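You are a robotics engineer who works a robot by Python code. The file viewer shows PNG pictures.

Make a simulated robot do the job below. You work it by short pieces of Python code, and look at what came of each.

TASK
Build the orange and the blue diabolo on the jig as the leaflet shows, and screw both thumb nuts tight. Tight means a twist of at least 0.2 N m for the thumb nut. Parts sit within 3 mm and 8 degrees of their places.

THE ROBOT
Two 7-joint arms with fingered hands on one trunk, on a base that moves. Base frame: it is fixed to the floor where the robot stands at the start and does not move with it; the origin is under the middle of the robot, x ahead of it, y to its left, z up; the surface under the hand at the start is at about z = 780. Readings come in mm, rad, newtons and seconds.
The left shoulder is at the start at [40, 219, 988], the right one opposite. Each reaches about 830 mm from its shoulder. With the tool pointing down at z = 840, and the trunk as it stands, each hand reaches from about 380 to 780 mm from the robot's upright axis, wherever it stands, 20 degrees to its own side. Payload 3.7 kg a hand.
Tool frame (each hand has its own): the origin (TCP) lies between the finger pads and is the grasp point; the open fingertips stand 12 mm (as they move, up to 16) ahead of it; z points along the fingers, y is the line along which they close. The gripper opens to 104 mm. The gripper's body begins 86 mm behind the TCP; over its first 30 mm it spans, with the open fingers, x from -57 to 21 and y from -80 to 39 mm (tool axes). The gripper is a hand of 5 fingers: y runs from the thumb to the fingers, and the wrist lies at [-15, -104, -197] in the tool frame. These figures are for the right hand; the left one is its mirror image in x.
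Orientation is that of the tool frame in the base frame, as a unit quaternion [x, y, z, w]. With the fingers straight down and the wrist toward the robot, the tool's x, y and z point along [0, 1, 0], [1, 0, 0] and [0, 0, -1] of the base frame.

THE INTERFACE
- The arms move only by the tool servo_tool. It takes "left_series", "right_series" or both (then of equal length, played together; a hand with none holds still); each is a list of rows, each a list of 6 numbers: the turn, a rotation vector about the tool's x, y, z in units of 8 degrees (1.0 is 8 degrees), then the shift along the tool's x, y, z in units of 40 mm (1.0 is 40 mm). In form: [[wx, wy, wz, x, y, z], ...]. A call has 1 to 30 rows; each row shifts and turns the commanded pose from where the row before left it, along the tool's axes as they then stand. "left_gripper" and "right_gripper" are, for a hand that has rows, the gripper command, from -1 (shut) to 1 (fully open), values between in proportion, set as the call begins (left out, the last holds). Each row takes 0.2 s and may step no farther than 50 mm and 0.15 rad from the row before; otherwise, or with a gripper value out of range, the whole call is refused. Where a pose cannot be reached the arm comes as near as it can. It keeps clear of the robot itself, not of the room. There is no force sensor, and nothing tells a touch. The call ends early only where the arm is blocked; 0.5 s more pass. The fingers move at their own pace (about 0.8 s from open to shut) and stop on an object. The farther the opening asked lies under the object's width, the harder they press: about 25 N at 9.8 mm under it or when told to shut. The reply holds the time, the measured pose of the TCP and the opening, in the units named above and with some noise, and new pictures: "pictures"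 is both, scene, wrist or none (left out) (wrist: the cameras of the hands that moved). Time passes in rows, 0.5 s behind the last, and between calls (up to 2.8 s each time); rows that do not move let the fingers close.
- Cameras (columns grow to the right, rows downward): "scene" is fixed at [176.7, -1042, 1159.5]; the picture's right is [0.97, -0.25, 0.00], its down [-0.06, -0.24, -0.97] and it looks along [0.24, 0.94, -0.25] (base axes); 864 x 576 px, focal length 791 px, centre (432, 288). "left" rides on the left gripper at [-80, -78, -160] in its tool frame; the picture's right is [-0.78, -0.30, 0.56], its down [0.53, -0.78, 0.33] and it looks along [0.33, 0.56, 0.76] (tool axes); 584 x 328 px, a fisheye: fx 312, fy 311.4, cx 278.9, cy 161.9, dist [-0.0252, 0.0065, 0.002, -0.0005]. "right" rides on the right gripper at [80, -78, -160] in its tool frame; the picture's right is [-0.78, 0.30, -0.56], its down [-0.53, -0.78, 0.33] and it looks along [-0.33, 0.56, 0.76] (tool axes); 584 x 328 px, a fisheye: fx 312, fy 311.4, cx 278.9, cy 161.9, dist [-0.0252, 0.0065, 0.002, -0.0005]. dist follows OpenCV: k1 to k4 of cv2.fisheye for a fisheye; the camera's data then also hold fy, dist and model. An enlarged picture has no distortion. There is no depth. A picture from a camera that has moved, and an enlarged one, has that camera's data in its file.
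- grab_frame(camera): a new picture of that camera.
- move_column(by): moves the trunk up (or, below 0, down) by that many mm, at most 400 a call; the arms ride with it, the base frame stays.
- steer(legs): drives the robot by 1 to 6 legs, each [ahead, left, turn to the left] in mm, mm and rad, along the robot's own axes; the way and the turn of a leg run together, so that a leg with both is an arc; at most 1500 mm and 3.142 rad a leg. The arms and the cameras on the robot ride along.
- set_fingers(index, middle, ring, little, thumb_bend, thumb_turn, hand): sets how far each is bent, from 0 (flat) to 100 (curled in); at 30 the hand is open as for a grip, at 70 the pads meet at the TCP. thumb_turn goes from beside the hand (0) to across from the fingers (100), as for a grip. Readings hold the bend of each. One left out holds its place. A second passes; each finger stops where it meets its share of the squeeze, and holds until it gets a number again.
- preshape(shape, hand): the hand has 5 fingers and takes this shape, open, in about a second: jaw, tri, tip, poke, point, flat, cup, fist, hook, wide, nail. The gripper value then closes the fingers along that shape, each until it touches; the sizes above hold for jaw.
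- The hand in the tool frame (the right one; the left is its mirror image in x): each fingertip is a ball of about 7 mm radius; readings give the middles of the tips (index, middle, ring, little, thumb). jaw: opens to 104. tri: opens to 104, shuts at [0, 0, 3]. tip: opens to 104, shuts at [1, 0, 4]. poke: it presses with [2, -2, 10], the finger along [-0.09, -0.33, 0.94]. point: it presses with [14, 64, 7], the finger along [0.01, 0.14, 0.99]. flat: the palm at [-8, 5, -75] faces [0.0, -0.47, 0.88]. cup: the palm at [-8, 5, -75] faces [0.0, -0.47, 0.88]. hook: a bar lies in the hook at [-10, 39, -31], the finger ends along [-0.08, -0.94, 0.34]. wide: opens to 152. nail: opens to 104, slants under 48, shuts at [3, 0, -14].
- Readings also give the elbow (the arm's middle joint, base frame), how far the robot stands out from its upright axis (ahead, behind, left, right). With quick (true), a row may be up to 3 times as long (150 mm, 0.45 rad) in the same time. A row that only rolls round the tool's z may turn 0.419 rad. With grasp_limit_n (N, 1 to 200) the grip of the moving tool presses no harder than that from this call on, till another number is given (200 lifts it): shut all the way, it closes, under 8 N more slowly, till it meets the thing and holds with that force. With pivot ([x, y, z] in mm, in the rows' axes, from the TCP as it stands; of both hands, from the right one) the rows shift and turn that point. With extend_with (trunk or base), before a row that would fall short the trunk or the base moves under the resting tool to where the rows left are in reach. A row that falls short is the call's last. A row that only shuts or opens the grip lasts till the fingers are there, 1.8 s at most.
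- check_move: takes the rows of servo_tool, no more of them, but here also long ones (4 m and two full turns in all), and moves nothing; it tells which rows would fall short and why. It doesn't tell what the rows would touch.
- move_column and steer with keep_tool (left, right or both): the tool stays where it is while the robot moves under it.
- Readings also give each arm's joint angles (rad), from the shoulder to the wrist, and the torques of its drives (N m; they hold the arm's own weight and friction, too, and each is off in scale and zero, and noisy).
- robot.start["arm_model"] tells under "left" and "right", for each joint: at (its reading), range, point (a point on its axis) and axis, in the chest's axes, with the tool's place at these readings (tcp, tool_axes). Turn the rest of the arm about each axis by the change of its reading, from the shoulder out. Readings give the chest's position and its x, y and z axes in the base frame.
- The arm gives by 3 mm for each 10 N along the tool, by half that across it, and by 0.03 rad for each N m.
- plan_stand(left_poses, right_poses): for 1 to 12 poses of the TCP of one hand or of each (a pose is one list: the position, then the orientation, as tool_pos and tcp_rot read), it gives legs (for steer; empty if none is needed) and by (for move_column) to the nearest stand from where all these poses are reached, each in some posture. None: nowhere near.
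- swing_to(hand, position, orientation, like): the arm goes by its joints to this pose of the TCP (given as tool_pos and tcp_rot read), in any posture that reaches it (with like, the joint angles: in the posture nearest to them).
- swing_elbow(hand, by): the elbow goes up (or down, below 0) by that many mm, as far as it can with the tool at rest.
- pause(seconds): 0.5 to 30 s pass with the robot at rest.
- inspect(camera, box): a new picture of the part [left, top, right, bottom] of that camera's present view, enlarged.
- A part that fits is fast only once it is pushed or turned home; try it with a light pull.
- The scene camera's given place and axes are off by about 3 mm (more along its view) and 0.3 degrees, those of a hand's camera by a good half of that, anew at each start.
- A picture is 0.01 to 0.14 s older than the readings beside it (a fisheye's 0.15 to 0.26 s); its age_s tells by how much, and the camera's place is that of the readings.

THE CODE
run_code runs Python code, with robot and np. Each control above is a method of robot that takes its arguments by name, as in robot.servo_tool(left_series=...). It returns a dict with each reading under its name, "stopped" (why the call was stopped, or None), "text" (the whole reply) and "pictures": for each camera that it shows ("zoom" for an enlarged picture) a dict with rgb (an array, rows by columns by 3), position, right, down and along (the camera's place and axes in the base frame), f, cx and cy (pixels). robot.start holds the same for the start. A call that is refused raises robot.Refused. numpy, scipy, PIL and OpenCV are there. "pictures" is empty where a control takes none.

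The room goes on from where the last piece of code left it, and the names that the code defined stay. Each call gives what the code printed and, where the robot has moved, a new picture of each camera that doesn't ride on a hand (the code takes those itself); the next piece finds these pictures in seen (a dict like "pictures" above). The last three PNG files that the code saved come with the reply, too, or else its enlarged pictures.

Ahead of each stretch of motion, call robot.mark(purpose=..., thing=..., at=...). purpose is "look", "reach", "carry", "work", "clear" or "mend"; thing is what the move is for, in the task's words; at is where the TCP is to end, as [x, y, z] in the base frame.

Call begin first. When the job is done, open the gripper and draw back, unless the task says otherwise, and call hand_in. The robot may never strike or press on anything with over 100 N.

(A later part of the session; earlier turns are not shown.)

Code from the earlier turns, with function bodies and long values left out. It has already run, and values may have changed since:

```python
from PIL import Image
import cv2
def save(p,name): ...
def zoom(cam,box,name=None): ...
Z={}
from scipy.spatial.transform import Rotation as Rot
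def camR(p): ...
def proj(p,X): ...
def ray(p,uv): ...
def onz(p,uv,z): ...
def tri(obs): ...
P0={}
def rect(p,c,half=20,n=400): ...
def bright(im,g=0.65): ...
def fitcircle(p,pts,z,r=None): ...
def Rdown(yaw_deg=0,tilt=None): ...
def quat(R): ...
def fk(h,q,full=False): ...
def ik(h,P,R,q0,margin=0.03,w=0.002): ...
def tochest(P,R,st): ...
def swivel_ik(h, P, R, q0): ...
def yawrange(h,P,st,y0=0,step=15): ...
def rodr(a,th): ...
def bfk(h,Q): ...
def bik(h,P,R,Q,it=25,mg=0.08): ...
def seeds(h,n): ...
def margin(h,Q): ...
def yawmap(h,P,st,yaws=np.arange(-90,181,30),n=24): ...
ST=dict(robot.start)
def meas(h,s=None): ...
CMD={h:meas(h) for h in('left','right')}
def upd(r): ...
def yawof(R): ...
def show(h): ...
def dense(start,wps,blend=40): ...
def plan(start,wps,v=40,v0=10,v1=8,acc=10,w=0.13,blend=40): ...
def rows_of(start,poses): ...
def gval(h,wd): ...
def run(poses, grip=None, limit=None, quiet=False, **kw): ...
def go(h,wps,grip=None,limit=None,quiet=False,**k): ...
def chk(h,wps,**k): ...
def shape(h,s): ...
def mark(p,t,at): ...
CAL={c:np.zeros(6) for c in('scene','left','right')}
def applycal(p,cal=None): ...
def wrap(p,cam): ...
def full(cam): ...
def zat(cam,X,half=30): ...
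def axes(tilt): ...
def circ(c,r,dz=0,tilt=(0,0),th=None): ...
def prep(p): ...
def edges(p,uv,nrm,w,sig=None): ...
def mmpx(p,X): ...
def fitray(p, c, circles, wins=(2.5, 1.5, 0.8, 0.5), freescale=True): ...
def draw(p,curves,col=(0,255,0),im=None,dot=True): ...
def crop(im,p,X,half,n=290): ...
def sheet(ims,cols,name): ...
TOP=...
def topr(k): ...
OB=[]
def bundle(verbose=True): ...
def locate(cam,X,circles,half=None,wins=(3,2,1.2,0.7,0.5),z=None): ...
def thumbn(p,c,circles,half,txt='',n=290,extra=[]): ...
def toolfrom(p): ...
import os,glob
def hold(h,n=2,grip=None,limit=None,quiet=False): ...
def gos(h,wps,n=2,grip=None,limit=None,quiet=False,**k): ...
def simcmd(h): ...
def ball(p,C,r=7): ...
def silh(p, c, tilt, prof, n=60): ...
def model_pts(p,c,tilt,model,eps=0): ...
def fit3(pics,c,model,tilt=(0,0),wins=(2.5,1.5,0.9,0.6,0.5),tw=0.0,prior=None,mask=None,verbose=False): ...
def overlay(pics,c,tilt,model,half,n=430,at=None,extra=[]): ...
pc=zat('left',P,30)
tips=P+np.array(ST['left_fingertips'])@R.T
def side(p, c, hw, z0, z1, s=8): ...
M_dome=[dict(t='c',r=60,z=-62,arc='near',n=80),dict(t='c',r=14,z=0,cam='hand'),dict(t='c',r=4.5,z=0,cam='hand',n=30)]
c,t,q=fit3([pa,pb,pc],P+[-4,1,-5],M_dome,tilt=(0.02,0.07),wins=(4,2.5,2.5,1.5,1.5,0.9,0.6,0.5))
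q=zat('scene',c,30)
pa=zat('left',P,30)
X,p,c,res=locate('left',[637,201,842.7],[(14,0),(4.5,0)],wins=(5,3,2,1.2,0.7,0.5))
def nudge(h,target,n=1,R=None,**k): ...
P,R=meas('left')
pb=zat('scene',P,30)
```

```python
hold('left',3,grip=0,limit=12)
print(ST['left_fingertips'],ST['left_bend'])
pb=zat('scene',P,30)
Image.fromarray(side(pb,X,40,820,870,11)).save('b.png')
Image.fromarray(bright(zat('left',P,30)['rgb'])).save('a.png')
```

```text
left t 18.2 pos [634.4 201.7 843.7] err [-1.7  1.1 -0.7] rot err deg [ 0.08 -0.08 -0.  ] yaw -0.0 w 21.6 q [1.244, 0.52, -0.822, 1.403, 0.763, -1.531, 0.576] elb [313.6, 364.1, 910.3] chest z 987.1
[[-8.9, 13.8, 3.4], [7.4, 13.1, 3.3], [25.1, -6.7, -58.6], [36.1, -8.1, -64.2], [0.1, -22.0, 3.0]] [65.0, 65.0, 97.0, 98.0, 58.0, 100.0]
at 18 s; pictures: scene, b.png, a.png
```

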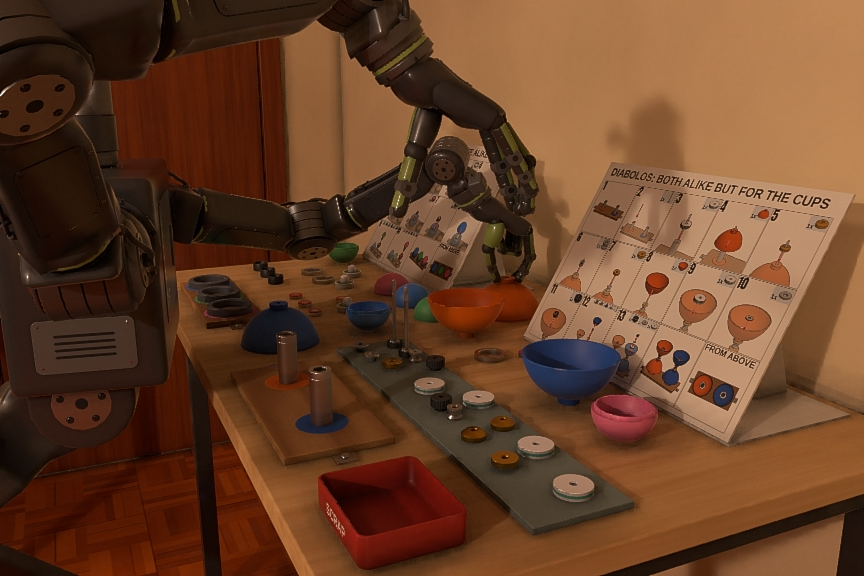

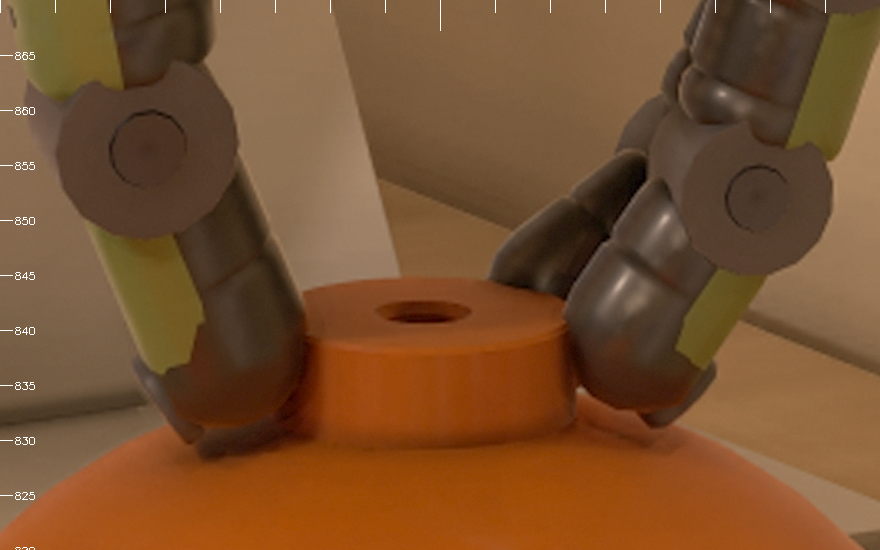

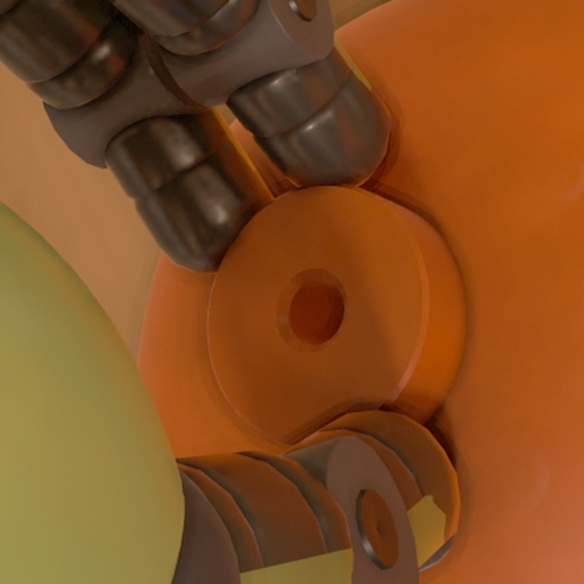

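```python
mark('carry','orange cup (mouth down)',[630,230,990])
go('left',[([636,201,880],Rdown(0)),([630,230,990],Rdown(0))],v=35,v0=4,acc=7)
print(ST['left_fingertips'],ST['left_bend'])
P,R=meas('left')
pa=zat('left',P+[0,0,-20],70);pb=zat('scene',P+[0,0,-30],70);pc=zat('left',P,30)
c,t,q=fit3([pa,pb,pc],P+[-3,1,-1],M_dome,tilt=(0.0,0.0),wins=(4,2.5,2.5,1.5,1.5,0.9,0.6,0.5))
print(c,np.degrees(t),q,R.T@(c-P))
sheet(overlay([pa,pb],c,t,M_dome,80,at=c-[0,0,25])+overlay([pc],c,t,M_dome,30),3,'a.png')
```

```text
left t 20.5 pos [630.7 229.4 991.8] err [ 0.7 -0.6  1.8] rot err deg [0. 0. 0.] yaw 0.0 w 18.9 q [1.562, 0.482, -0.768, 1.206, 0.869, -1.728, 0.429] elb [326.2, 350.6, 999.8] chest z 986.6
[[-9.3, 14.6, 4.1], [7.4, 13.1, 3.3], [25.8, -5.3, -64.8], [36.4, -5.0, -71.1], [0.2, -21.7, 3.0]] [65.0, 66.0, 100.0, 100.0, 59.0, 100.0]
[628.48 230.37 987.81] [-0.46  2.03] [0.71, 0.33, 0.34] [ 0.97 -2.22  3.99]
at 21 s; pictures: scene, a.png
```

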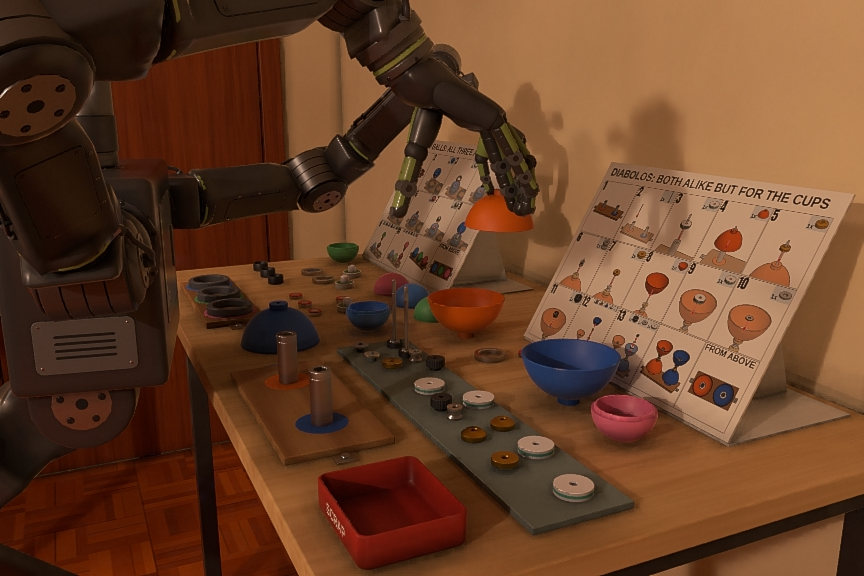

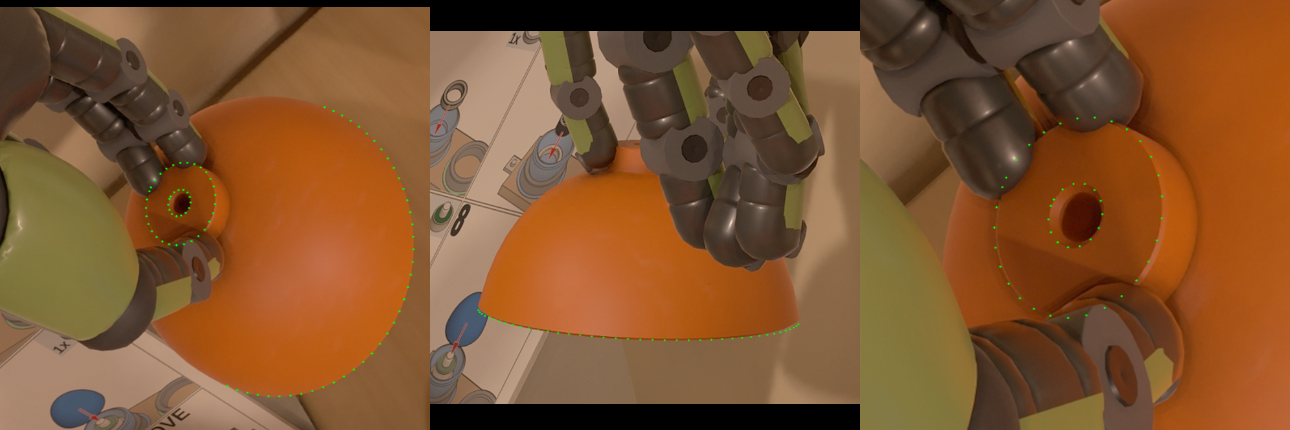

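```python
fs=sorted(glob.glob('pics/*'));print(fs[-14:])
im=Image.open([f for f in fs if f.endswith('png')][-1]);print(im.info)
```

```text
['pics/166_scene.json', 'pics/166_scene.png', 'pics/168_left.json', 'pics/168_left.png', 'pics/169_zoom.json', 'pics/169_zoom.png', 'pics/170_scene.json', 'pics/170_scene.png', 'pics/171_zoom.json', 'pics/171_zoom.png', 'pics/172_zoom.json', 'pics/172_zoom.png', 'pics/173_scene.json', 'pics/173_scene.png']
{}
at 21 s; pictures: none, as the robot has not moved
```

```python
import json
def loadpic(n,cam):
    f=glob.glob(f'pics/{n:03d}_*.json')[0];d=json.load(open(f));p={k:(np.array(v) if isinstance(v,list) else v) for k,v in d.items()};p['rgb']=np.array(Image.open(f[:-4]+'png').convert('RGB'));return p
print([f for f in fs if 'zoom.png' in f][-8:]);print(open('pics/172_zoom.json').read())
def toolview(p,f=2200,n=500,ctr=(-0.02,0.185)):
    g=(np.arange(n)-n/2)/f
    U=(g[None,:]+ctr[0])*p['f']+p['cx']+0*g[:,None];V=(g[:,None]+ctr[1])*p['f']+p['cy']+0*g[None,:]
    return bright(cv2.remap(p['rgb'],U.astype(np.float32),V.astype(np.float32),cv2.INTER_CUBIC))
```

```text
['pics/154_zoom.png', 'pics/155_zoom.png', 'pics/159_zoom.png', 'pics/163_zoom.png', 'pics/165_zoom.png', 'pics/169_zoom.png', 'pics/171_zoom.png', 'pics/172_zoom.png']
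{"position": [552.1, 150.1, 1150.6], "right": [-0.2966, -0.7753, -0.5576], "down": [-0.7765, 0.5357, -0.3318], "along": [0.556, 0.3345, -0.761], "f": 1771.2, "cx": 245.5, "cy": -40.5, "age_s": 0.218}
at 21 s; pictures: none, as the robot has not moved
```

```python
pn=zat('left',meas('left')[0],30)
sheet([toolview(loadpic(n,'left'),ctr=(0.02,0.185),n=430,f=1700) for n in(165,172)]+[toolview(pn,ctr=(0.02,0.185),n=430,f=1700)],3,'a.png')
```

```text
at 21 s; pictures: a.png
```

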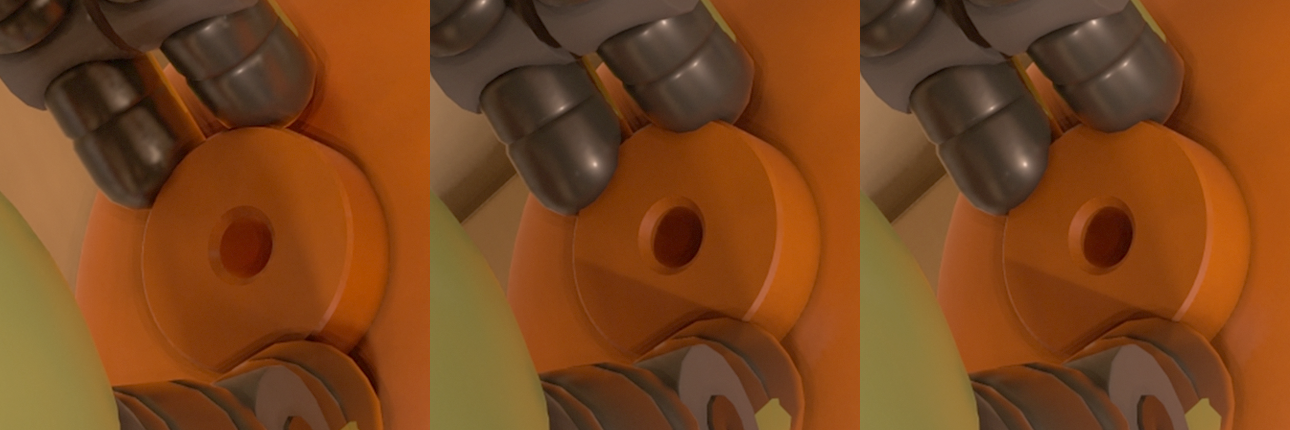

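```python
mark('reach','bolt',[410,0,884])
old=np.array(ST['robot x, y, heading'])
r=upd(robot.steer(legs=[[-150,-20,0]]))
print(ST['robot x, y, heading'],ST['chest position'])
def resync(old):
    new=np.array(ST['robot x, y, heading']);Rz=Rot.from_euler('z',new[2]-old[2]).as_matrix()
    for h in('left','right'):
        CMD[h]=(CMD[h][0],Rz@CMD[h][1]);CMD[h]=(simcmd(h),CMD[h][1]);show(h)
resync(old)
shape('right','tri')
print(chk('right',[([330,-150,1000],Rdown(20)),([410,0,930],Rdown(35)),([410,0,885],Rdown(35)),([410,0,960],Rdown(35)),([239,-64,960],Rdown(35)),([239,-64,935],Rdown(35))]))
```

```text
[-153.7, -24.8, 0.001] [-152.4, -21.9, 987.5]
left t 22.5 pos [475.9 210.8 991.7] err [-0.18  0.7   0.8 ] rot err deg [0.   0.   0.05] yaw 0.2 w 18.9 q [1.562, 0.482, -0.77, 1.206, 0.867, -1.728, 0.429] elb [173.0, 332.5, 998.5] chest z 987.5
right t 22.5 pos [ 240.7 -331.4 1046.7] err [ 1.77 -0.37 -1.33] rot err deg [ 0.   -0.   -0.11] yaw 0.0 w 103.5 q [0.075, 2.189, 0.461, 1.96, 1.993, -1.213, 0.625] elb [-109.7, -495.2, 1180.2] chest z 987.5
right tri 102.2 [31.0, 30.0, 92.0, 92.0, 30.0, 97.0] [[8.0, 58.6, 2.9], [-8.5, 58.8, 3.7], [-25.1, -9.0, -50.2], [-36.3, -9.8, -54.8], [0.3, -58.9, 1.5]]
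right hand would fall short: row 9, 10, 11, 12, 13 (row 9: joint 1, 2 at its end (1 is at the shoulder); short by 11.0 mm and 0.017 rad; another posture of the arm reaches the last pose; with extend_with the robot looks for a place from which the rows are in reach)
right fingertips at the last pose, as now bent (base frame): [[283.0, -24.0, 932.0], [293.0, -37.0, 931.0], [248.0, -88.0, 985.0], [253.0, -98.0, 990.0], [192.0, -97.0, 933.0]]
at 23 s; pictures: scene
```

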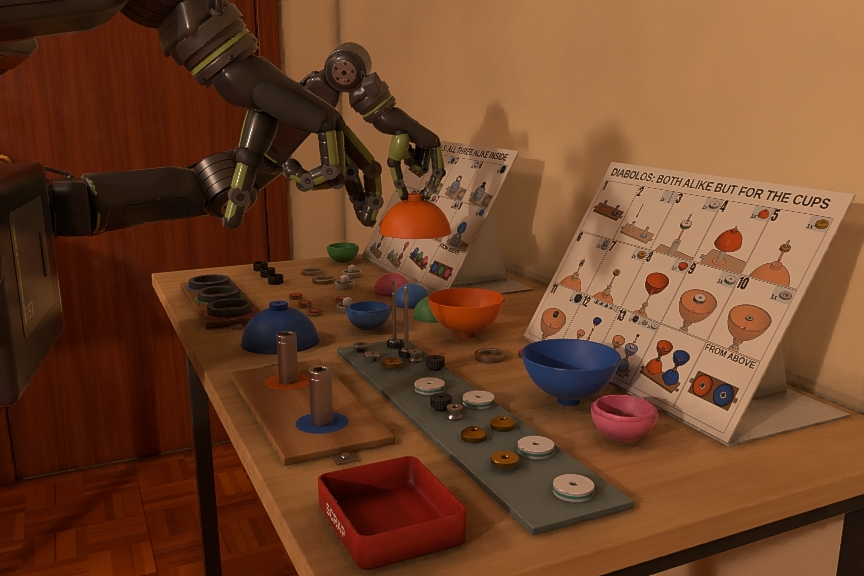

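```python
def stand(): 
    c=ST['chest position'];return (c[0],c[1],np.degrees(ST['robot x, y, heading'][2]),c[2]-987)
def sols(h,P,R,n=150,st=None):
    st=st or stand();p,r=tochest(P,R,st)
    Q,e,pts=bik(h,np.tile(p,(n,1)),np.tile(r,(n,1,1)),seeds(h,n),it=40,mg=0.03)
    ok=(e<0.005)&(Q[:,5]<0.2);return Q[ok],pts[ok,3]+[st[0],st[1],987+st[3]]
def showsol(h,P,yaw,st=None):
    Q,E=sols(h,P,Rdown(yaw),st=st);print(h,np.array(P),yaw)
    last=-1e9
    for i in np.argsort(E[:,2]):
        if E[i,2]-last>45: last=E[i,2];print('   ',Q[i],E[i].round(),'m %.2f'%margin(h,Q[i:i+1])[0])
for P,y in [([410,0,885],35),([239,-64,950],35),([239,-64,880],35),([265,-205,950],35),([265,-205,880],35),([409,-134,800],35),([475,-421,800],10)]: showsol('right',P,y)
```

```text
right [410   0 885] 35
    [ 1.05 -0.34 -0.15  1.44  0.12 -1.89 -0.18] [ 155. -132.  857.] m 0.06
    [ 1.27  0.12 -0.77  1.44  0.83 -1.63  0.32] [ 194. -264.  909.] m 0.38
    [ 1.44  0.25 -1.06  1.44  1.07 -1.44  0.45] [ 197. -302.  959.] m 0.57
    [ 1.61  0.31 -1.32  1.44  1.25 -1.27  0.52] [ 194. -319. 1005.] m 0.71
    [ 1.94  0.31 -1.82  1.44  1.6  -0.93  0.58] [ 175. -320. 1096.] m 0.72
    [ 2.14  0.23 -2.13  1.44  1.88 -0.71  0.52] [ 155. -296. 1149.] m 0.44
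    [ 2.34  0.05 -2.49  1.44  2.45 -0.46  0.23] [ 125. -243. 1199.] m 0.07
right [239 -64 950] 35
    [ 1.35  0.36 -0.69  2.12  1.19 -1.98  0.79] [ 184. -340.  937.] m 0.03
    [ 1.51  0.51 -0.9   2.12  1.33 -1.76  0.86] [ 172. -381.  985.] m 0.25
    [ 1.71  0.61 -1.13  2.12  1.43 -1.55  0.9 ] [ 153. -408. 1035.] m 0.40
    [ 1.92  0.67 -1.38  2.12  1.52 -1.36  0.92] [ 130. -421. 1083.] m 0.40
    [ 2.17  0.68 -1.65  2.12  1.62 -1.16  0.92] [ 102. -424. 1133.] m 0.40
    [-0.75  2.5   1.23  2.12  1.73 -0.96  0.89] [  72. -414. 1179.] m 0.06
right [239 -64 880] 35
    [ 1.08  0.34 -0.67  2.22  0.98 -1.98  0.69] [ 162. -334.  860.] m 0.03
    [ 1.23  0.48 -0.85  2.22  1.1  -1.79  0.81] [ 163. -374.  905.] m 0.21
    [ 1.4   0.59 -1.04  2.22  1.19 -1.62  0.89] [ 158. -402.  952.] m 0.29
    [ 1.59  0.66 -1.25  2.22  1.26 -1.44  0.95] [ 149. -420. 1001.] m 0.29
    [ 2.05  0.68 -1.76  2.22  1.39 -1.07  1.05] [ 117. -425. 1105.] m 0.29
    [-0.84  2.52  1.12  2.22  1.46 -0.85  1.08] [  93. -409. 1161.] m 0.04
    [ 2.55  0.47 -2.31  2.22  1.55 -0.58  1.11] [  60. -372. 1220.] m 0.26
right [ 265 -205  950] 35
    [ 1.16  0.67 -0.37  2.09  1.32 -1.98  0.41] [ 127. -431.  904.] m 0.03
    [ 1.32  0.88 -0.64  2.09  1.46 -1.72  0.46] [  96. -476.  952.] m 0.28
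    [ 1.57  1.02 -0.98  2.09  1.57 -1.51  0.47] [  68. -501. 1000.] m 0.43
    [ 1.97  1.09 -1.47  2.09  1.69 -1.28  0.46] [  37. -512. 1055.] m 0.43
    [-0.7   2.1   1.1   2.08  1.84 -1.04  0.4 ] [   5. -505. 1117.] m 0.43
    [-0.44  2.2   0.76  2.09  1.98 -0.86  0.33] [ -17. -488. 1163.] m 0.36
    [-0.2   2.46  0.38  2.09  2.35 -0.59  0.05] [ -46. -434. 1231.] m 0.11
right [ 265 -205  880] 35
    [ 0.87  0.59 -0.24  2.19  1.13 -1.98  0.29] [ 102. -413.  831.] m 0.03
    [ 0.97  0.81 -0.45  2.19  1.27 -1.74  0.39] [  82. -465.  877.] m 0.27
    [ 1.14  0.98 -0.7   2.19  1.36 -1.54  0.44] [  65. -495.  924.] m 0.33
    [ 1.39  1.09 -1.02  2.19  1.43 -1.36  0.48] [  49. -513.  970.] m 0.33
    [ 1.83  1.14 -1.54  2.19  1.52 -1.15  0.5 ] [  31. -521. 1028.] m 0.33
    [-0.84  2.05  1.05  2.19  1.62 -0.92  0.5 ] [  13. -513. 1089.] m 0.31
    [-0.57  2.17  0.7   2.19  1.72 -0.73  0.47] [   1. -495. 1139.] m 0.33
    [-0.41  2.32  0.47  2.19  1.86 -0.54  0.4 ] [  -9. -467. 1185.] m 0.25
    [-0.3   2.54  0.25  2.19  2.23 -0.31  0.12] [ -17. -416. 1235.] m 0.03
right [ 409 -134  800] 35
    [ 0.81 -0.05 -0.06  1.64  0.33 -1.86 -0.34] [ 130. -224.  785.] m 0.15
    [ 0.96  0.4  -0.58  1.64  0.85 -1.57  0.09] [ 139. -354.  832.] m 0.44
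    [ 1.13  0.57 -0.89  1.64  1.05 -1.37  0.23] [ 141. -399.  883.] m 0.64
    [ 1.31  0.66 -1.17  1.64  1.18 -1.2   0.31] [ 142. -420.  928.] m 0.80
    [ 1.52  0.7  -1.48  1.64  1.31 -1.03  0.38] [ 142. -429.  978.] m 0.88
    [ 1.75  0.69 -1.8   1.64  1.45 -0.84  0.42] [ 140. -427. 1031.] m 0.76
    [ 2.01  0.6  -2.19  1.64  1.66 -0.6   0.43] [ 138. -404. 1094.] m 0.38
right [ 475 -421  800] 10
    [ 0.99  0.36  0.2   1.16  0.36 -1.62 -0.46] [ 144. -357.  843.] m 0.38
    [ 1.06  0.76 -0.51  1.16  0.98 -1.35 -0.12] [ 102. -452.  889.] m 0.66
    [ 1.25  0.91 -0.96  1.16  1.26 -1.16 -0.02] [  89. -479.  935.] m 0.84
    [ 1.55  0.97 -1.5   1.16  1.53 -0.97  0.02] [  83. -490.  986.] m 1.04
    [-1.12  2.29  0.76  1.16  2.1  -0.64 -0.09] [  90. -470. 1071.] m 0.03
at 23 s; pictures: none, as the robot has not moved
```

```python
def world(h,Q):
    st=stand();p,r,pts,_=bfk(h,np.atleast_2d(Q));o=np.array([st[0],st[1],987+st[3]]);return p+o,r,pts+o
T=[400,-30,965]
Q,E=sols('right',T,Rdown(35));i=np.argmin(np.abs(E[:,2]-1075));qt=Q[i];print(qt,E[i])
q0=np.array(ST['right_joint angles'])
p,r,pts=world('right',q0+np.linspace(0,1,11)[:,None]*(qt-q0))
for a,b,c in zip(p,r,pts): print(a.round(),b[:,2],c[3].round())
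```

```text
[ 1.86  0.39 -1.44  1.42  1.52 -1.27  0.48] [ 174.19 -341.34 1078.33]
[ 240. -331. 1048.] [-0. -0. -1.] [-110. -493. 1180.]
[ 244. -387. 1044.] [ 0.06  0.16 -0.98] [-130. -525. 1128.]
[ 253. -422. 1022.] [ 0.11  0.32 -0.94] [-130. -546. 1072.]
[ 273. -429.  991.] [ 0.11  0.45 -0.89] [-110. -556. 1018.]
[ 303. -407.  962.] [ 0.08  0.55 -0.83] [ -73. -555.  975.]
[ 337. -360.  942.] [ 0.02  0.6  -0.8 ] [ -23. -542.  948.]
[ 368. -295.  934.] [-0.06  0.6  -0.8 ] [  33. -518.  940.]
[ 389. -220.  936.] [-0.12  0.54 -0.84] [  86. -485.  952.]
[ 399. -145.  943.] [-0.15  0.41 -0.9 ] [ 131. -443.  983.]
[400. -80. 953.] [-0.11  0.22 -0.97] [ 162. -394. 1027.]
[400. -31. 965.] [-0.  0. -1.] [ 174. -341. 1078.]
at 23 s; pictures: none, as the robot has not moved
```

```python
mark('reach','bolt',[410,0,884])
upd(robot.swing_to(hand='right',position=T,orientation=quat(Rdown(35)),like=qt.tolist()))
CMD['right']=(np.array(T,float),Rdown(35));show('right');print(simcmd('right'))
# bolt position from the calibrated start pictures
for k in list(Z):
    if 'cam' not in Z[k]: Z[k]=wrap(Z[k],{'s':'scene','r':'right','l':'left'}[k[0]])
print('bolt1',tri([(Z['s1'],(415,-2)),(Z['l1'],(293,191))]),'bolt2',tri([(Z['s1'],(486,40)),(Z['l1'],(370,155))]))
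gos('right',[([410,0,915],Rdown(35))],n=1,grip=30,v=25)
print(ST['right_fingertips'])
save(full('right'),'a.png');save(zat('right',[410,0,850],70),'b.png');save(zat('scene',[410,0,860],80),'c.png')
```

```text
right t 27.9 pos [399.5 -31.2 966. ] err [-0.5 -1.2  1. ] rot err deg [-0.15 -0.05  0.08] yaw 35.1 w 102.2 q [1.833, 0.386, -1.384, 1.426, 1.484, -1.307, 0.476] elb [172.5, -338.3, 1068.9] chest z 988.1
[399.85 -29.81 964.8 ]
bolt1 (array([402.98,  45.97, 889.7 ]), array([0.12, 0.12])) bolt2 (array([410.74,   1.41, 889.57]), array([0.18, 0.18]))
right t 29.6 pos [410.7  -0.1 915.3] err [ 0.7 -0.1  0.3] rot err deg [-0.2   0.11  0.08] yaw 35.1 w 28.3 q [1.751, 0.318, -1.424, 1.407, 1.395, -1.23, 0.524] elb [187.1, -323.3, 1045.4] chest z 988.1
[[8.6, 20.1, 4.4], [-9.4, 21.0, 3.7], [-25.0, -7.2, -56.3], [-36.8, -8.0, -63.5], [-0.6, -21.3, 2.9]]
at 30 s; pictures: scene, a.png, b.png, c.png
```

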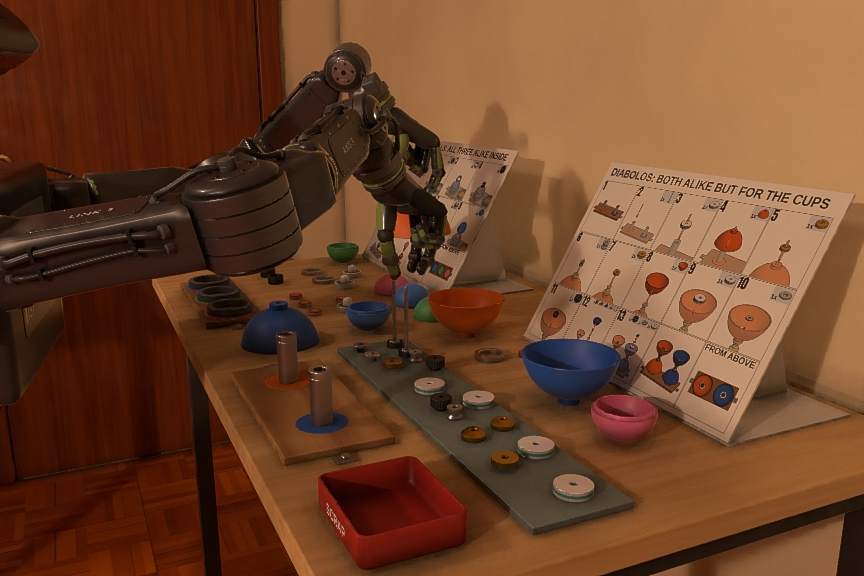

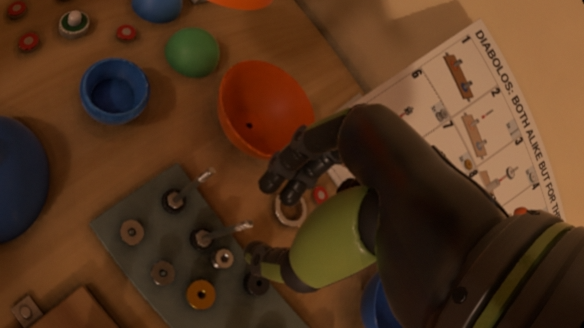

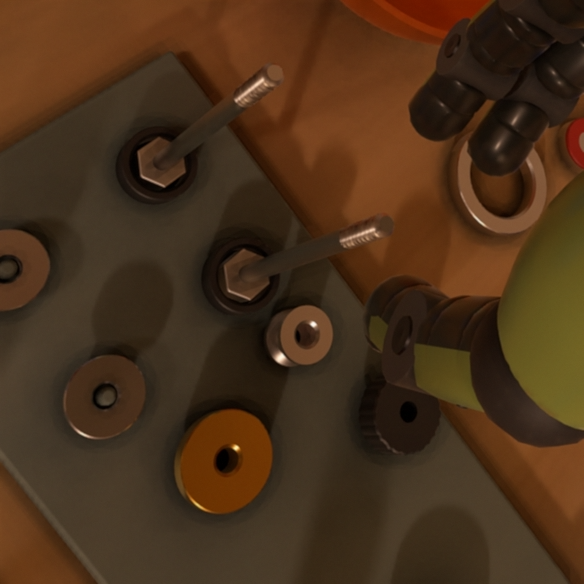

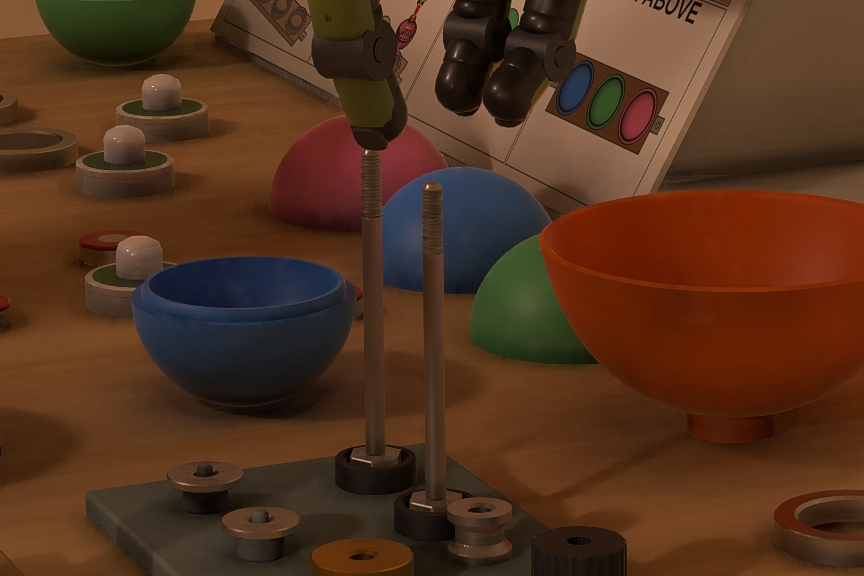

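```python
TOP.update(disc=19.05,coneD=14,coneU=3.3,spool=9,nut=12.8,wash=10.9,post=12.45,cupOd=13.8,cupBd=13.8)
def addobs(cam,keys,name='a.png'):
    ims=[]
    for k in keys:
        X=P0[k];r=topr(k);p=zat(cam,X,max(r+10,22))
        if p is None: print('not in view',k);continue
        c,dr,res=fitray(p,X,[(r,0)],wins=(2.5,1.5,1.0,0.6,0.5))
        OB.append(dict(k=k,p=p,uv=proj(p,c),res=res,dr=dr));print(len(OB)-1,k,onz(p,proj(p,c),X[2])-X,'dr %.2f'%dr)
        ims.append(thumbn(p,c,[(r+dr,0)],max(r+6,16),f'{len(OB)-1} {k}',200))
    sheet(ims,6,name)
addobs('right',['spool1','coneD1','wash1','wash2','nut1'])
M_bolt=[dict(t='s',r=3,z0=-88,z1=-22,n=40),dict(t='s',r=2.9,z0=-18,z1=-3,n=10)]
for nm,b in(('bolt1',[403,46,889.7]),('bolt2',[410.7,1.4,889.6])):
    pa=zat('right',np.array(b)-[0,0,45],50);pb=zat('scene',np.array(b)-[0,0,45],55)
    c,t,q=fit3([pa,pb],b,M_bolt,prior=[.02,.02,50,.3,.3],wins=(2,1.5,1,.6,.5));print(nm,c,np.degrees(t),q)
sheet(overlay([pa,pb],c,t,M_bolt,55,at=c-[0,0,45],n=560),2,'b.png')
Image.fromarray(side(pb,c,25,780,895,8)).save('c.png')
```

```text
40 spool1 [-0.91  0.13  0.  ] dr 0.03
41 coneD1 [-1.17  0.59  0.  ] dr -0.05
42 wash1 [-1.    1.56  0.  ] dr 0.10
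43 wash2 [-1.1   1.63  0.  ] dr 0.11
44 nut1 [-0.84 -0.01  0.  ] dr -0.57
bolt1 [402.69  46.3  889.7 ] [0.02 0.13] [0.85, 0.75]
bolt2 [410.66   1.57 889.6 ] [0.07 0.07] [0.68, 0.74]
at 30 s; pictures: a.png, b.png, c.png
```

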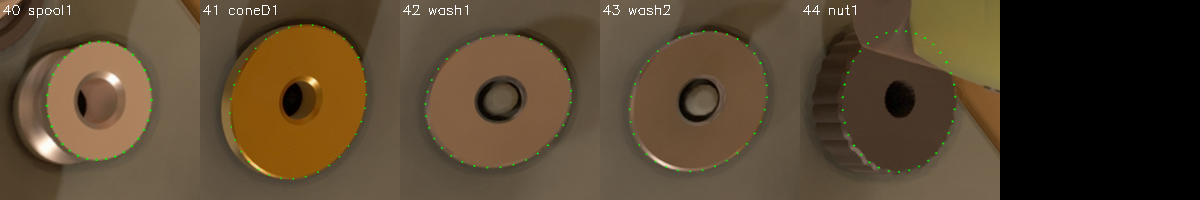

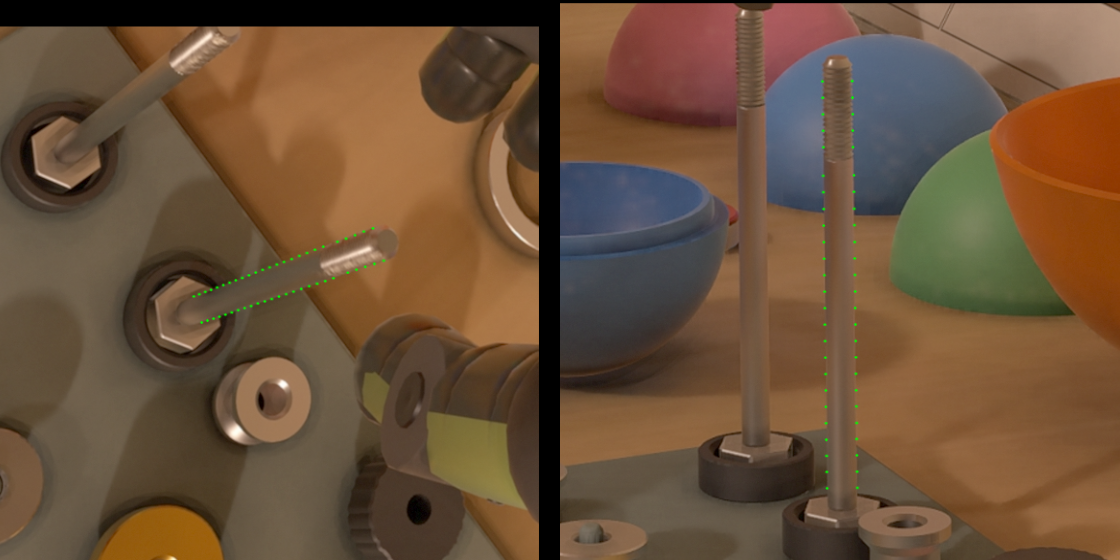

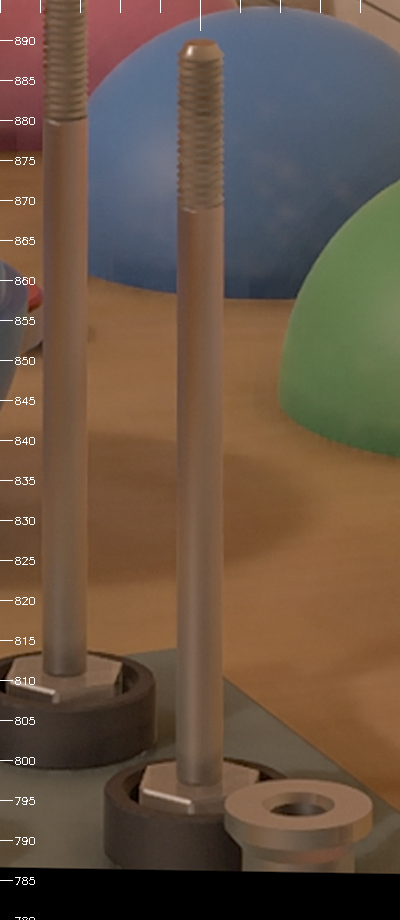

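```python
OB[44]['bad']=True
bundle(False);print({k:P0[k] for k in('postO','postB','wash1','wash2','spool1')},{c:(np.degrees(CAL[c][:3]),CAL[c][3:]) for c in CAL})
pa=applycal(pa);pb=applycal(pb)
c,t,q=fit3([pa,pb],b,M_bolt,prior=[.02,.02,50,.3,.3],wins=(2,1.5,1,.6,.5));print(c,np.degrees(t),q)
B2=c.copy();R=Rdown(35)
G=B2-2*R[:,1]+0.4*R[:,0];G[2]=879
nudge('right',G,v=15,v1=4)
print(R.T@(B2-meas('right')[0]))
```

```text
{'postO': array([238.66, -64.21, 855.21]), 'postB': array([ 264.66, -205.92,  855.21]), 'wash1': array([349.67,  35.87, 799.13]), 'wash2': array([357.8 ,  -8.37, 799.12]), 'spool1': array([416.49, -24.84, 802.81])} {'scene': (array([-0.1 ,  0.13, -0.25]), array([ 2.57, -0.41,  0.18])), 'left': (array([-0.04,  0.12,  0.01]), array([0.11, 0.32, 0.04])), 'right': (array([ 0.09,  0.04, -0.06]), array([ 0.6 ,  1.62, -0.28]))}
[409.88   1.04 889.6 ] [0.05 0.08] [0.63, 0.7]
right t 30.9 pos [407.9  -1.  878.1] err [ 0.58 -1.32 -0.6 ] rot err deg [-0.26  0.   -0.03] yaw 35.0 w 30.8 q [1.705, 0.34, -1.475, 1.468, 1.346, -1.169, 0.572] elb [187.6, -326.6, 1029.8] chest z 986.5
[  0.53   2.79 -11.5 ]
at 31 s; pictures: scene
```

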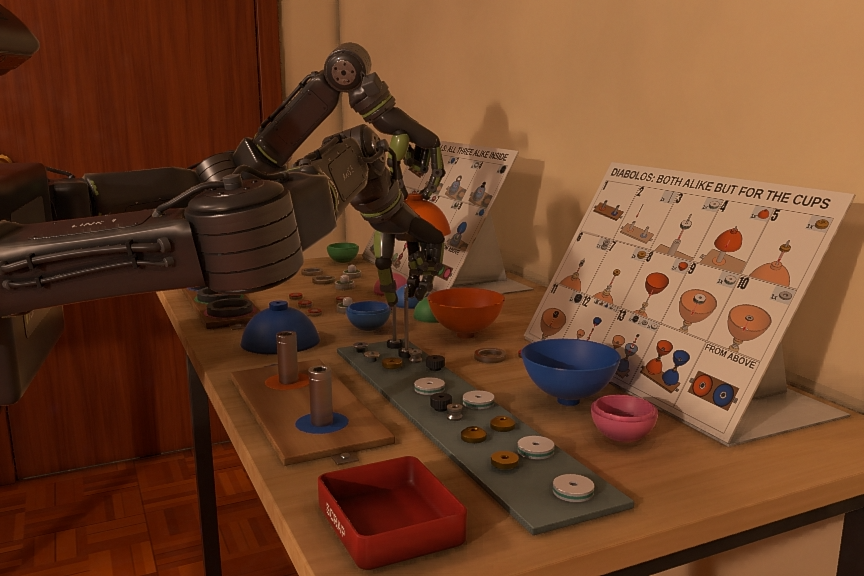

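```python
hold('right',4,grip=0,limit=7)
print(ST['right_fingertips'],ST['right_bend'])
pa=zat('right',B2-[0,0,45],50);pb=zat('scene',B2-[0,0,45],55)
M_bolt2=[dict(t='s',r=3,z0=-88,z1=-28,n=40)]
c,t,q=fit3([pa,pb],B2,M_bolt2,prior=[.02,.02,50,.3,.3],wins=(3,2,1.5,1,.6,.5));print(c,np.degrees(t),q)
sheet(overlay([pa,pb],c,t,M_bolt2,55,at=c-[0,0,45],n=560),2,'b.png')
Image.fromarray(bright(zat('right',B2-[0,0,12],25)['rgb'])).save('a.png')
```

```text
right t 33.2 pos [407.8  -0.7 877.9] err [ 0.48 -1.02 -0.8 ] rot err deg [-0.1   0.05  0.13] yaw 35.1 w 0.0 q [1.705, 0.34, -1.475, 1.468, 1.346, -1.169, 0.572] elb [187.6, -326.6, 1029.8] chest z 986.5
[[7.6, 1.1, 2.9], [-9.0, 4.3, 3.4], [-25.0, -7.3, -60.7], [-35.4, -7.8, -67.5], [0.1, -3.2, 1.2]] [71.0, 71.0, 99.0, 100.0, 71.0, 100.0]
[412.57   3.69 889.6 ] [-1.07  1.7 ] [0.71, 0.75]
at 33 s; pictures: scene, b.png, a.png
```

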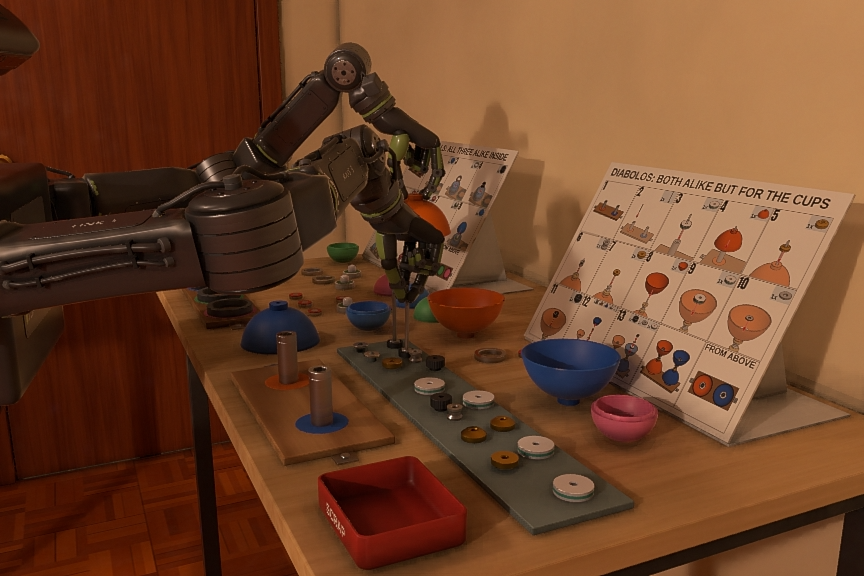

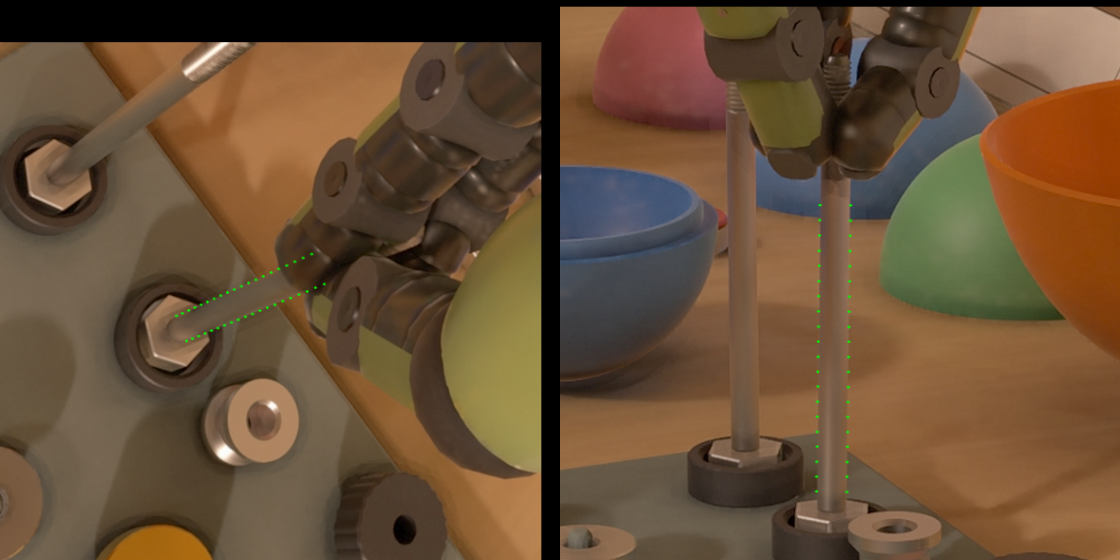

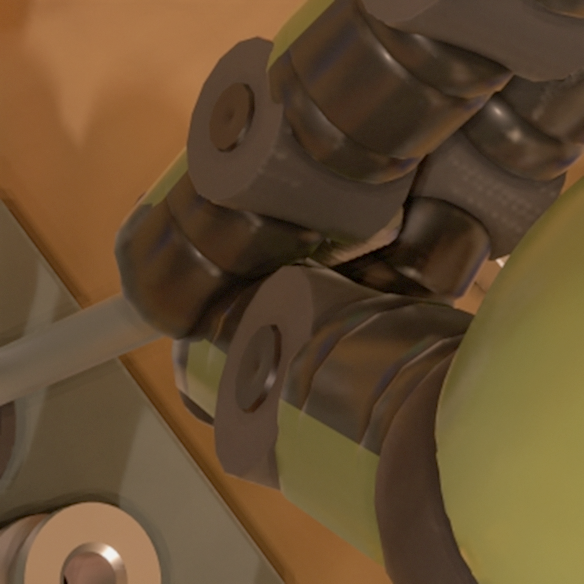

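```python
mark('mend','bolt',meas('right')[0])
hold('right',1,grip=25)
shape('right','tip')
hold('right',1,grip=20)
print(ST['right_fingertips'],ST['right_bend'])
pa=zat('right',B2-[0,0,45],50);pb=zat('scene',B2-[0,0,45],55)
c,t,q=fit3([pa,pb],B2,M_bolt2,prior=[.02,.02,50,.3,.3],wins=(3,2,1.5,1,.6,.5));print(c,np.degrees(t),q)
P,R=meas('right');print(R.T@(c-P))
sheet(overlay([pa,pb],c,t,M_bolt2,55,at=c-[0,0,45],n=560),2,'b.png')
```

```text
right t 34.3 pos [407.8  -0.6 878. ] err [ 0.48 -0.92 -0.7 ] rot err deg [-0.05 -0.1   0.13] yaw 35.1 w 25.3 q [1.705, 0.34, -1.475, 1.466, 1.346, -1.169, 0.572] elb [187.6, -326.6, 1029.8] chest z 986.5
right tip 104.0 [30.0, 92.0, 95.0, 96.0, 30.0, 98.0] [[1.1, 59.7, 1.8], [-9.7, -2.6, -45.9], [-25.0, -6.8, -54.8], [-36.1, -8.0, -60.8], [0.2, -59.2, 1.7]]
right t 37.7 pos [407.8  -0.6 878. ] err [ 0.48 -0.92 -0.7 ] rot err deg [-0.05 -0.1   0.13] yaw 35.1 w 18.8 q [1.705, 0.34, -1.475, 1.466, 1.346, -1.169, 0.572] elb [187.6, -326.6, 1029.8] chest z 986.5
[[0.0, 16.9, 4.2], [-8.4, -4.4, -47.2], [-24.4, -7.2, -55.4], [-36.9, -8.3, -62.5], [0.0, -17.8, 3.5]] [62.0, 93.0, 95.0, 96.0, 63.0, 100.0]
[410.63   8.6  889.6 ] [-6.58  2.68] [0.16, 0.15]
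[  5.88   7.62 -11.6 ]
at 38 s; pictures: scene, b.png
```

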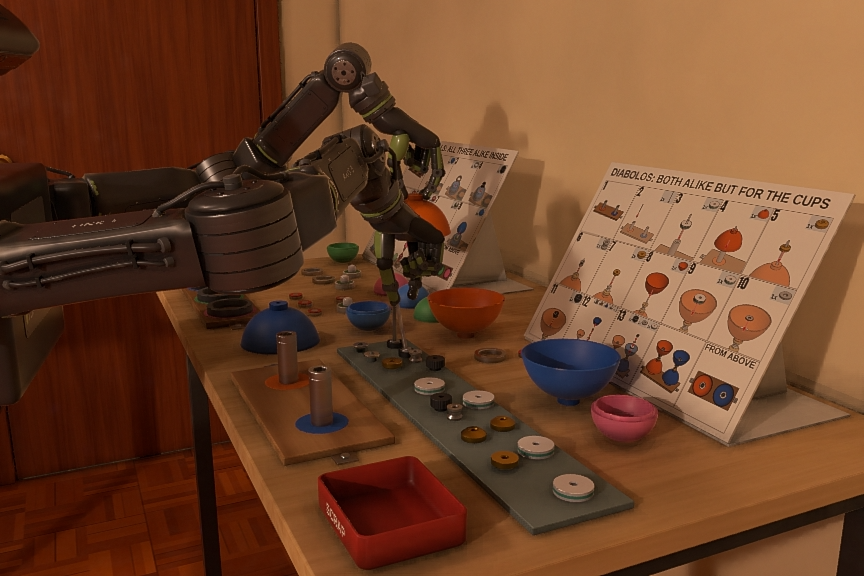

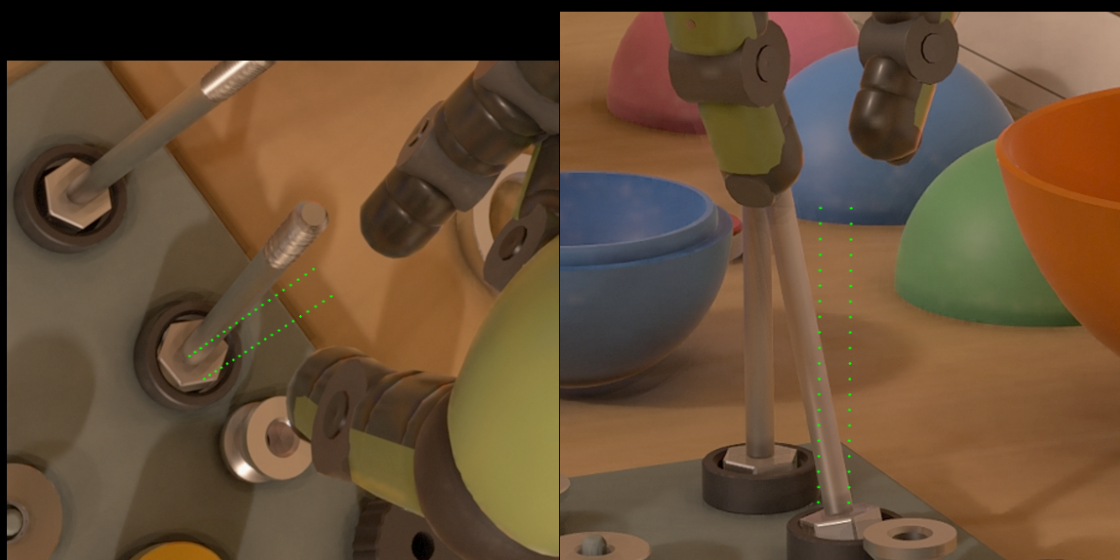

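```python
pa=zat('right',B2-[0,0,45],50);pb=zat('scene',B2-[0,0,45],55)
sheet([bright(pa['rgb']),bright(pb['rgb'])],2,'a.png')
Image.fromarray(bright(zat('scene',[410,1,795],20)['rgb'])).save('b.png')
```

```text
at 38 s; pictures: a.png, b.png
```

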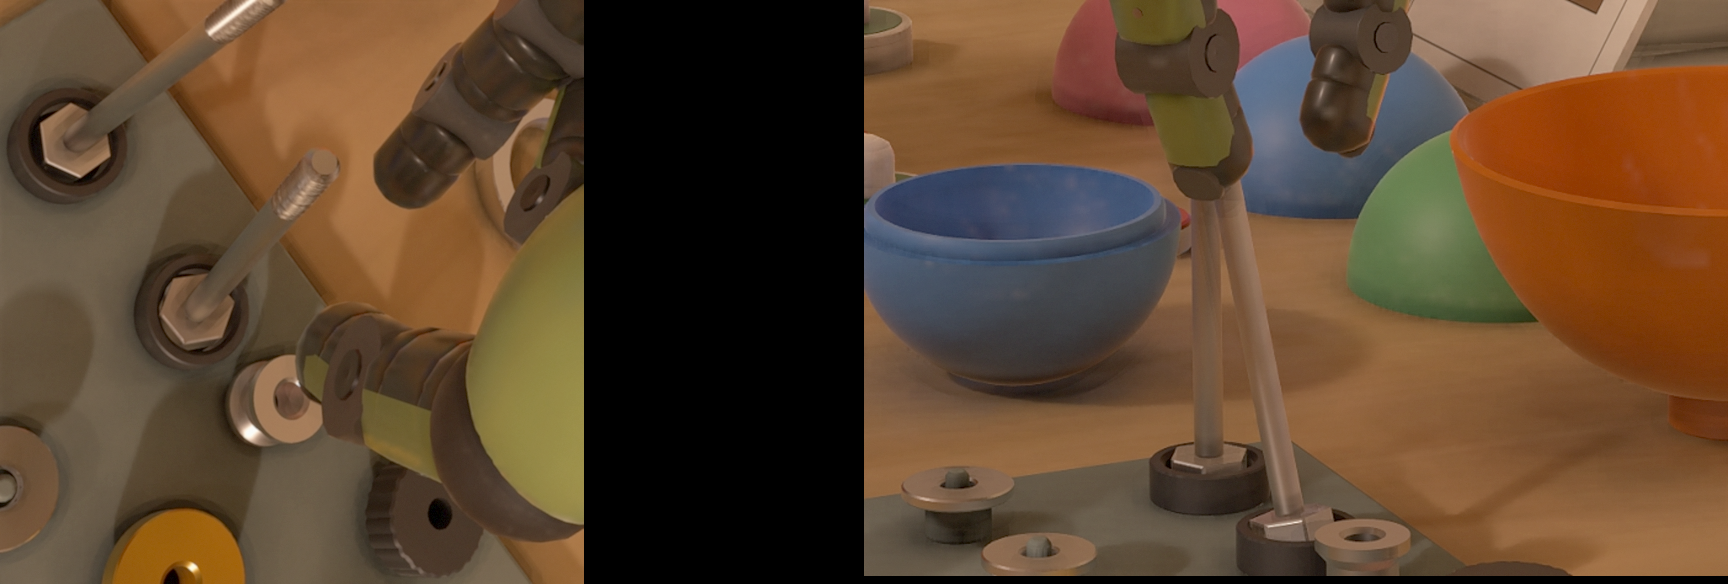

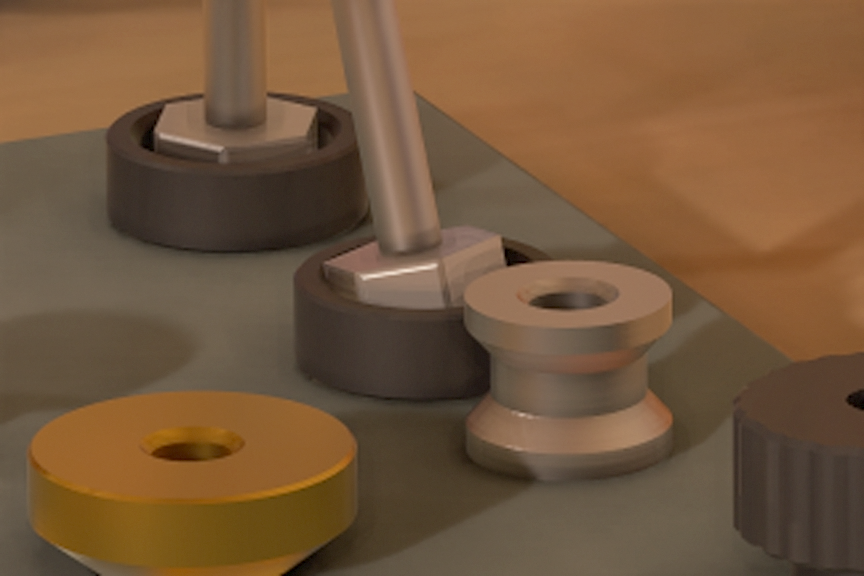

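```python
def plane_of(p,u1,u2):
    n=np.cross(ray(p,u1),ray(p,u2));n/=np.linalg.norm(n);return n,n@p['position']
n2,d2=plane_of(pb,(1233-864,220),(1290-864,505))
dr_=ray(pa,(321,163));s=(d2-n2@pa['position'])/(n2@dr_);tip=pa['position']+s*dr_
dr_=ray(pa,(199,312));s=(d2-n2@pa['position'])/(n2@dr_);foot=pa['position']+s*dr_
ax=(tip-foot)/np.linalg.norm(tip-foot);print(tip,foot,np.linalg.norm(tip-foot),np.degrees(np.arccos(ax[2])))
def tilt_of(ax):
    v=np.cross([0,0,1.],ax);s=np.linalg.norm(v);return (v/max(s,1e-9)*np.arctan2(s,ax[2]))[:2]
M_bolt3=[dict(t='s',r=3,z0=-88,z1=-24,n=40),dict(t='c',r=1.9,z=0,cam='hand',n=20)]
c,t,q=fit3([pa,pb],tip,M_bolt3,tilt=tilt_of(ax),wins=(1.5,1,.6,.5));print(c,np.degrees(t),q)
P,R=meas('right');print('tip in tool',R.T@(c-P),'axis in tool',R.T@axes(t)[:,2])
sheet(overlay([pa,pb],c,t,M_bolt3,55,at=c-45*axes(t)[:,2],n=560),2,'b.png')
```

```text
[395.18  17.77 888.73] [408.29   0.76 800.14] 91.15592260661909 13.625734567158165
[395.3   17.68 889.53] [-10.17  -8.07] [0.84, 0.6]
tip in tool [ 22.12   0.31 -11.56] axis in tool [ 0.22 -0.01 -0.97]
at 38 s; pictures: b.png
```

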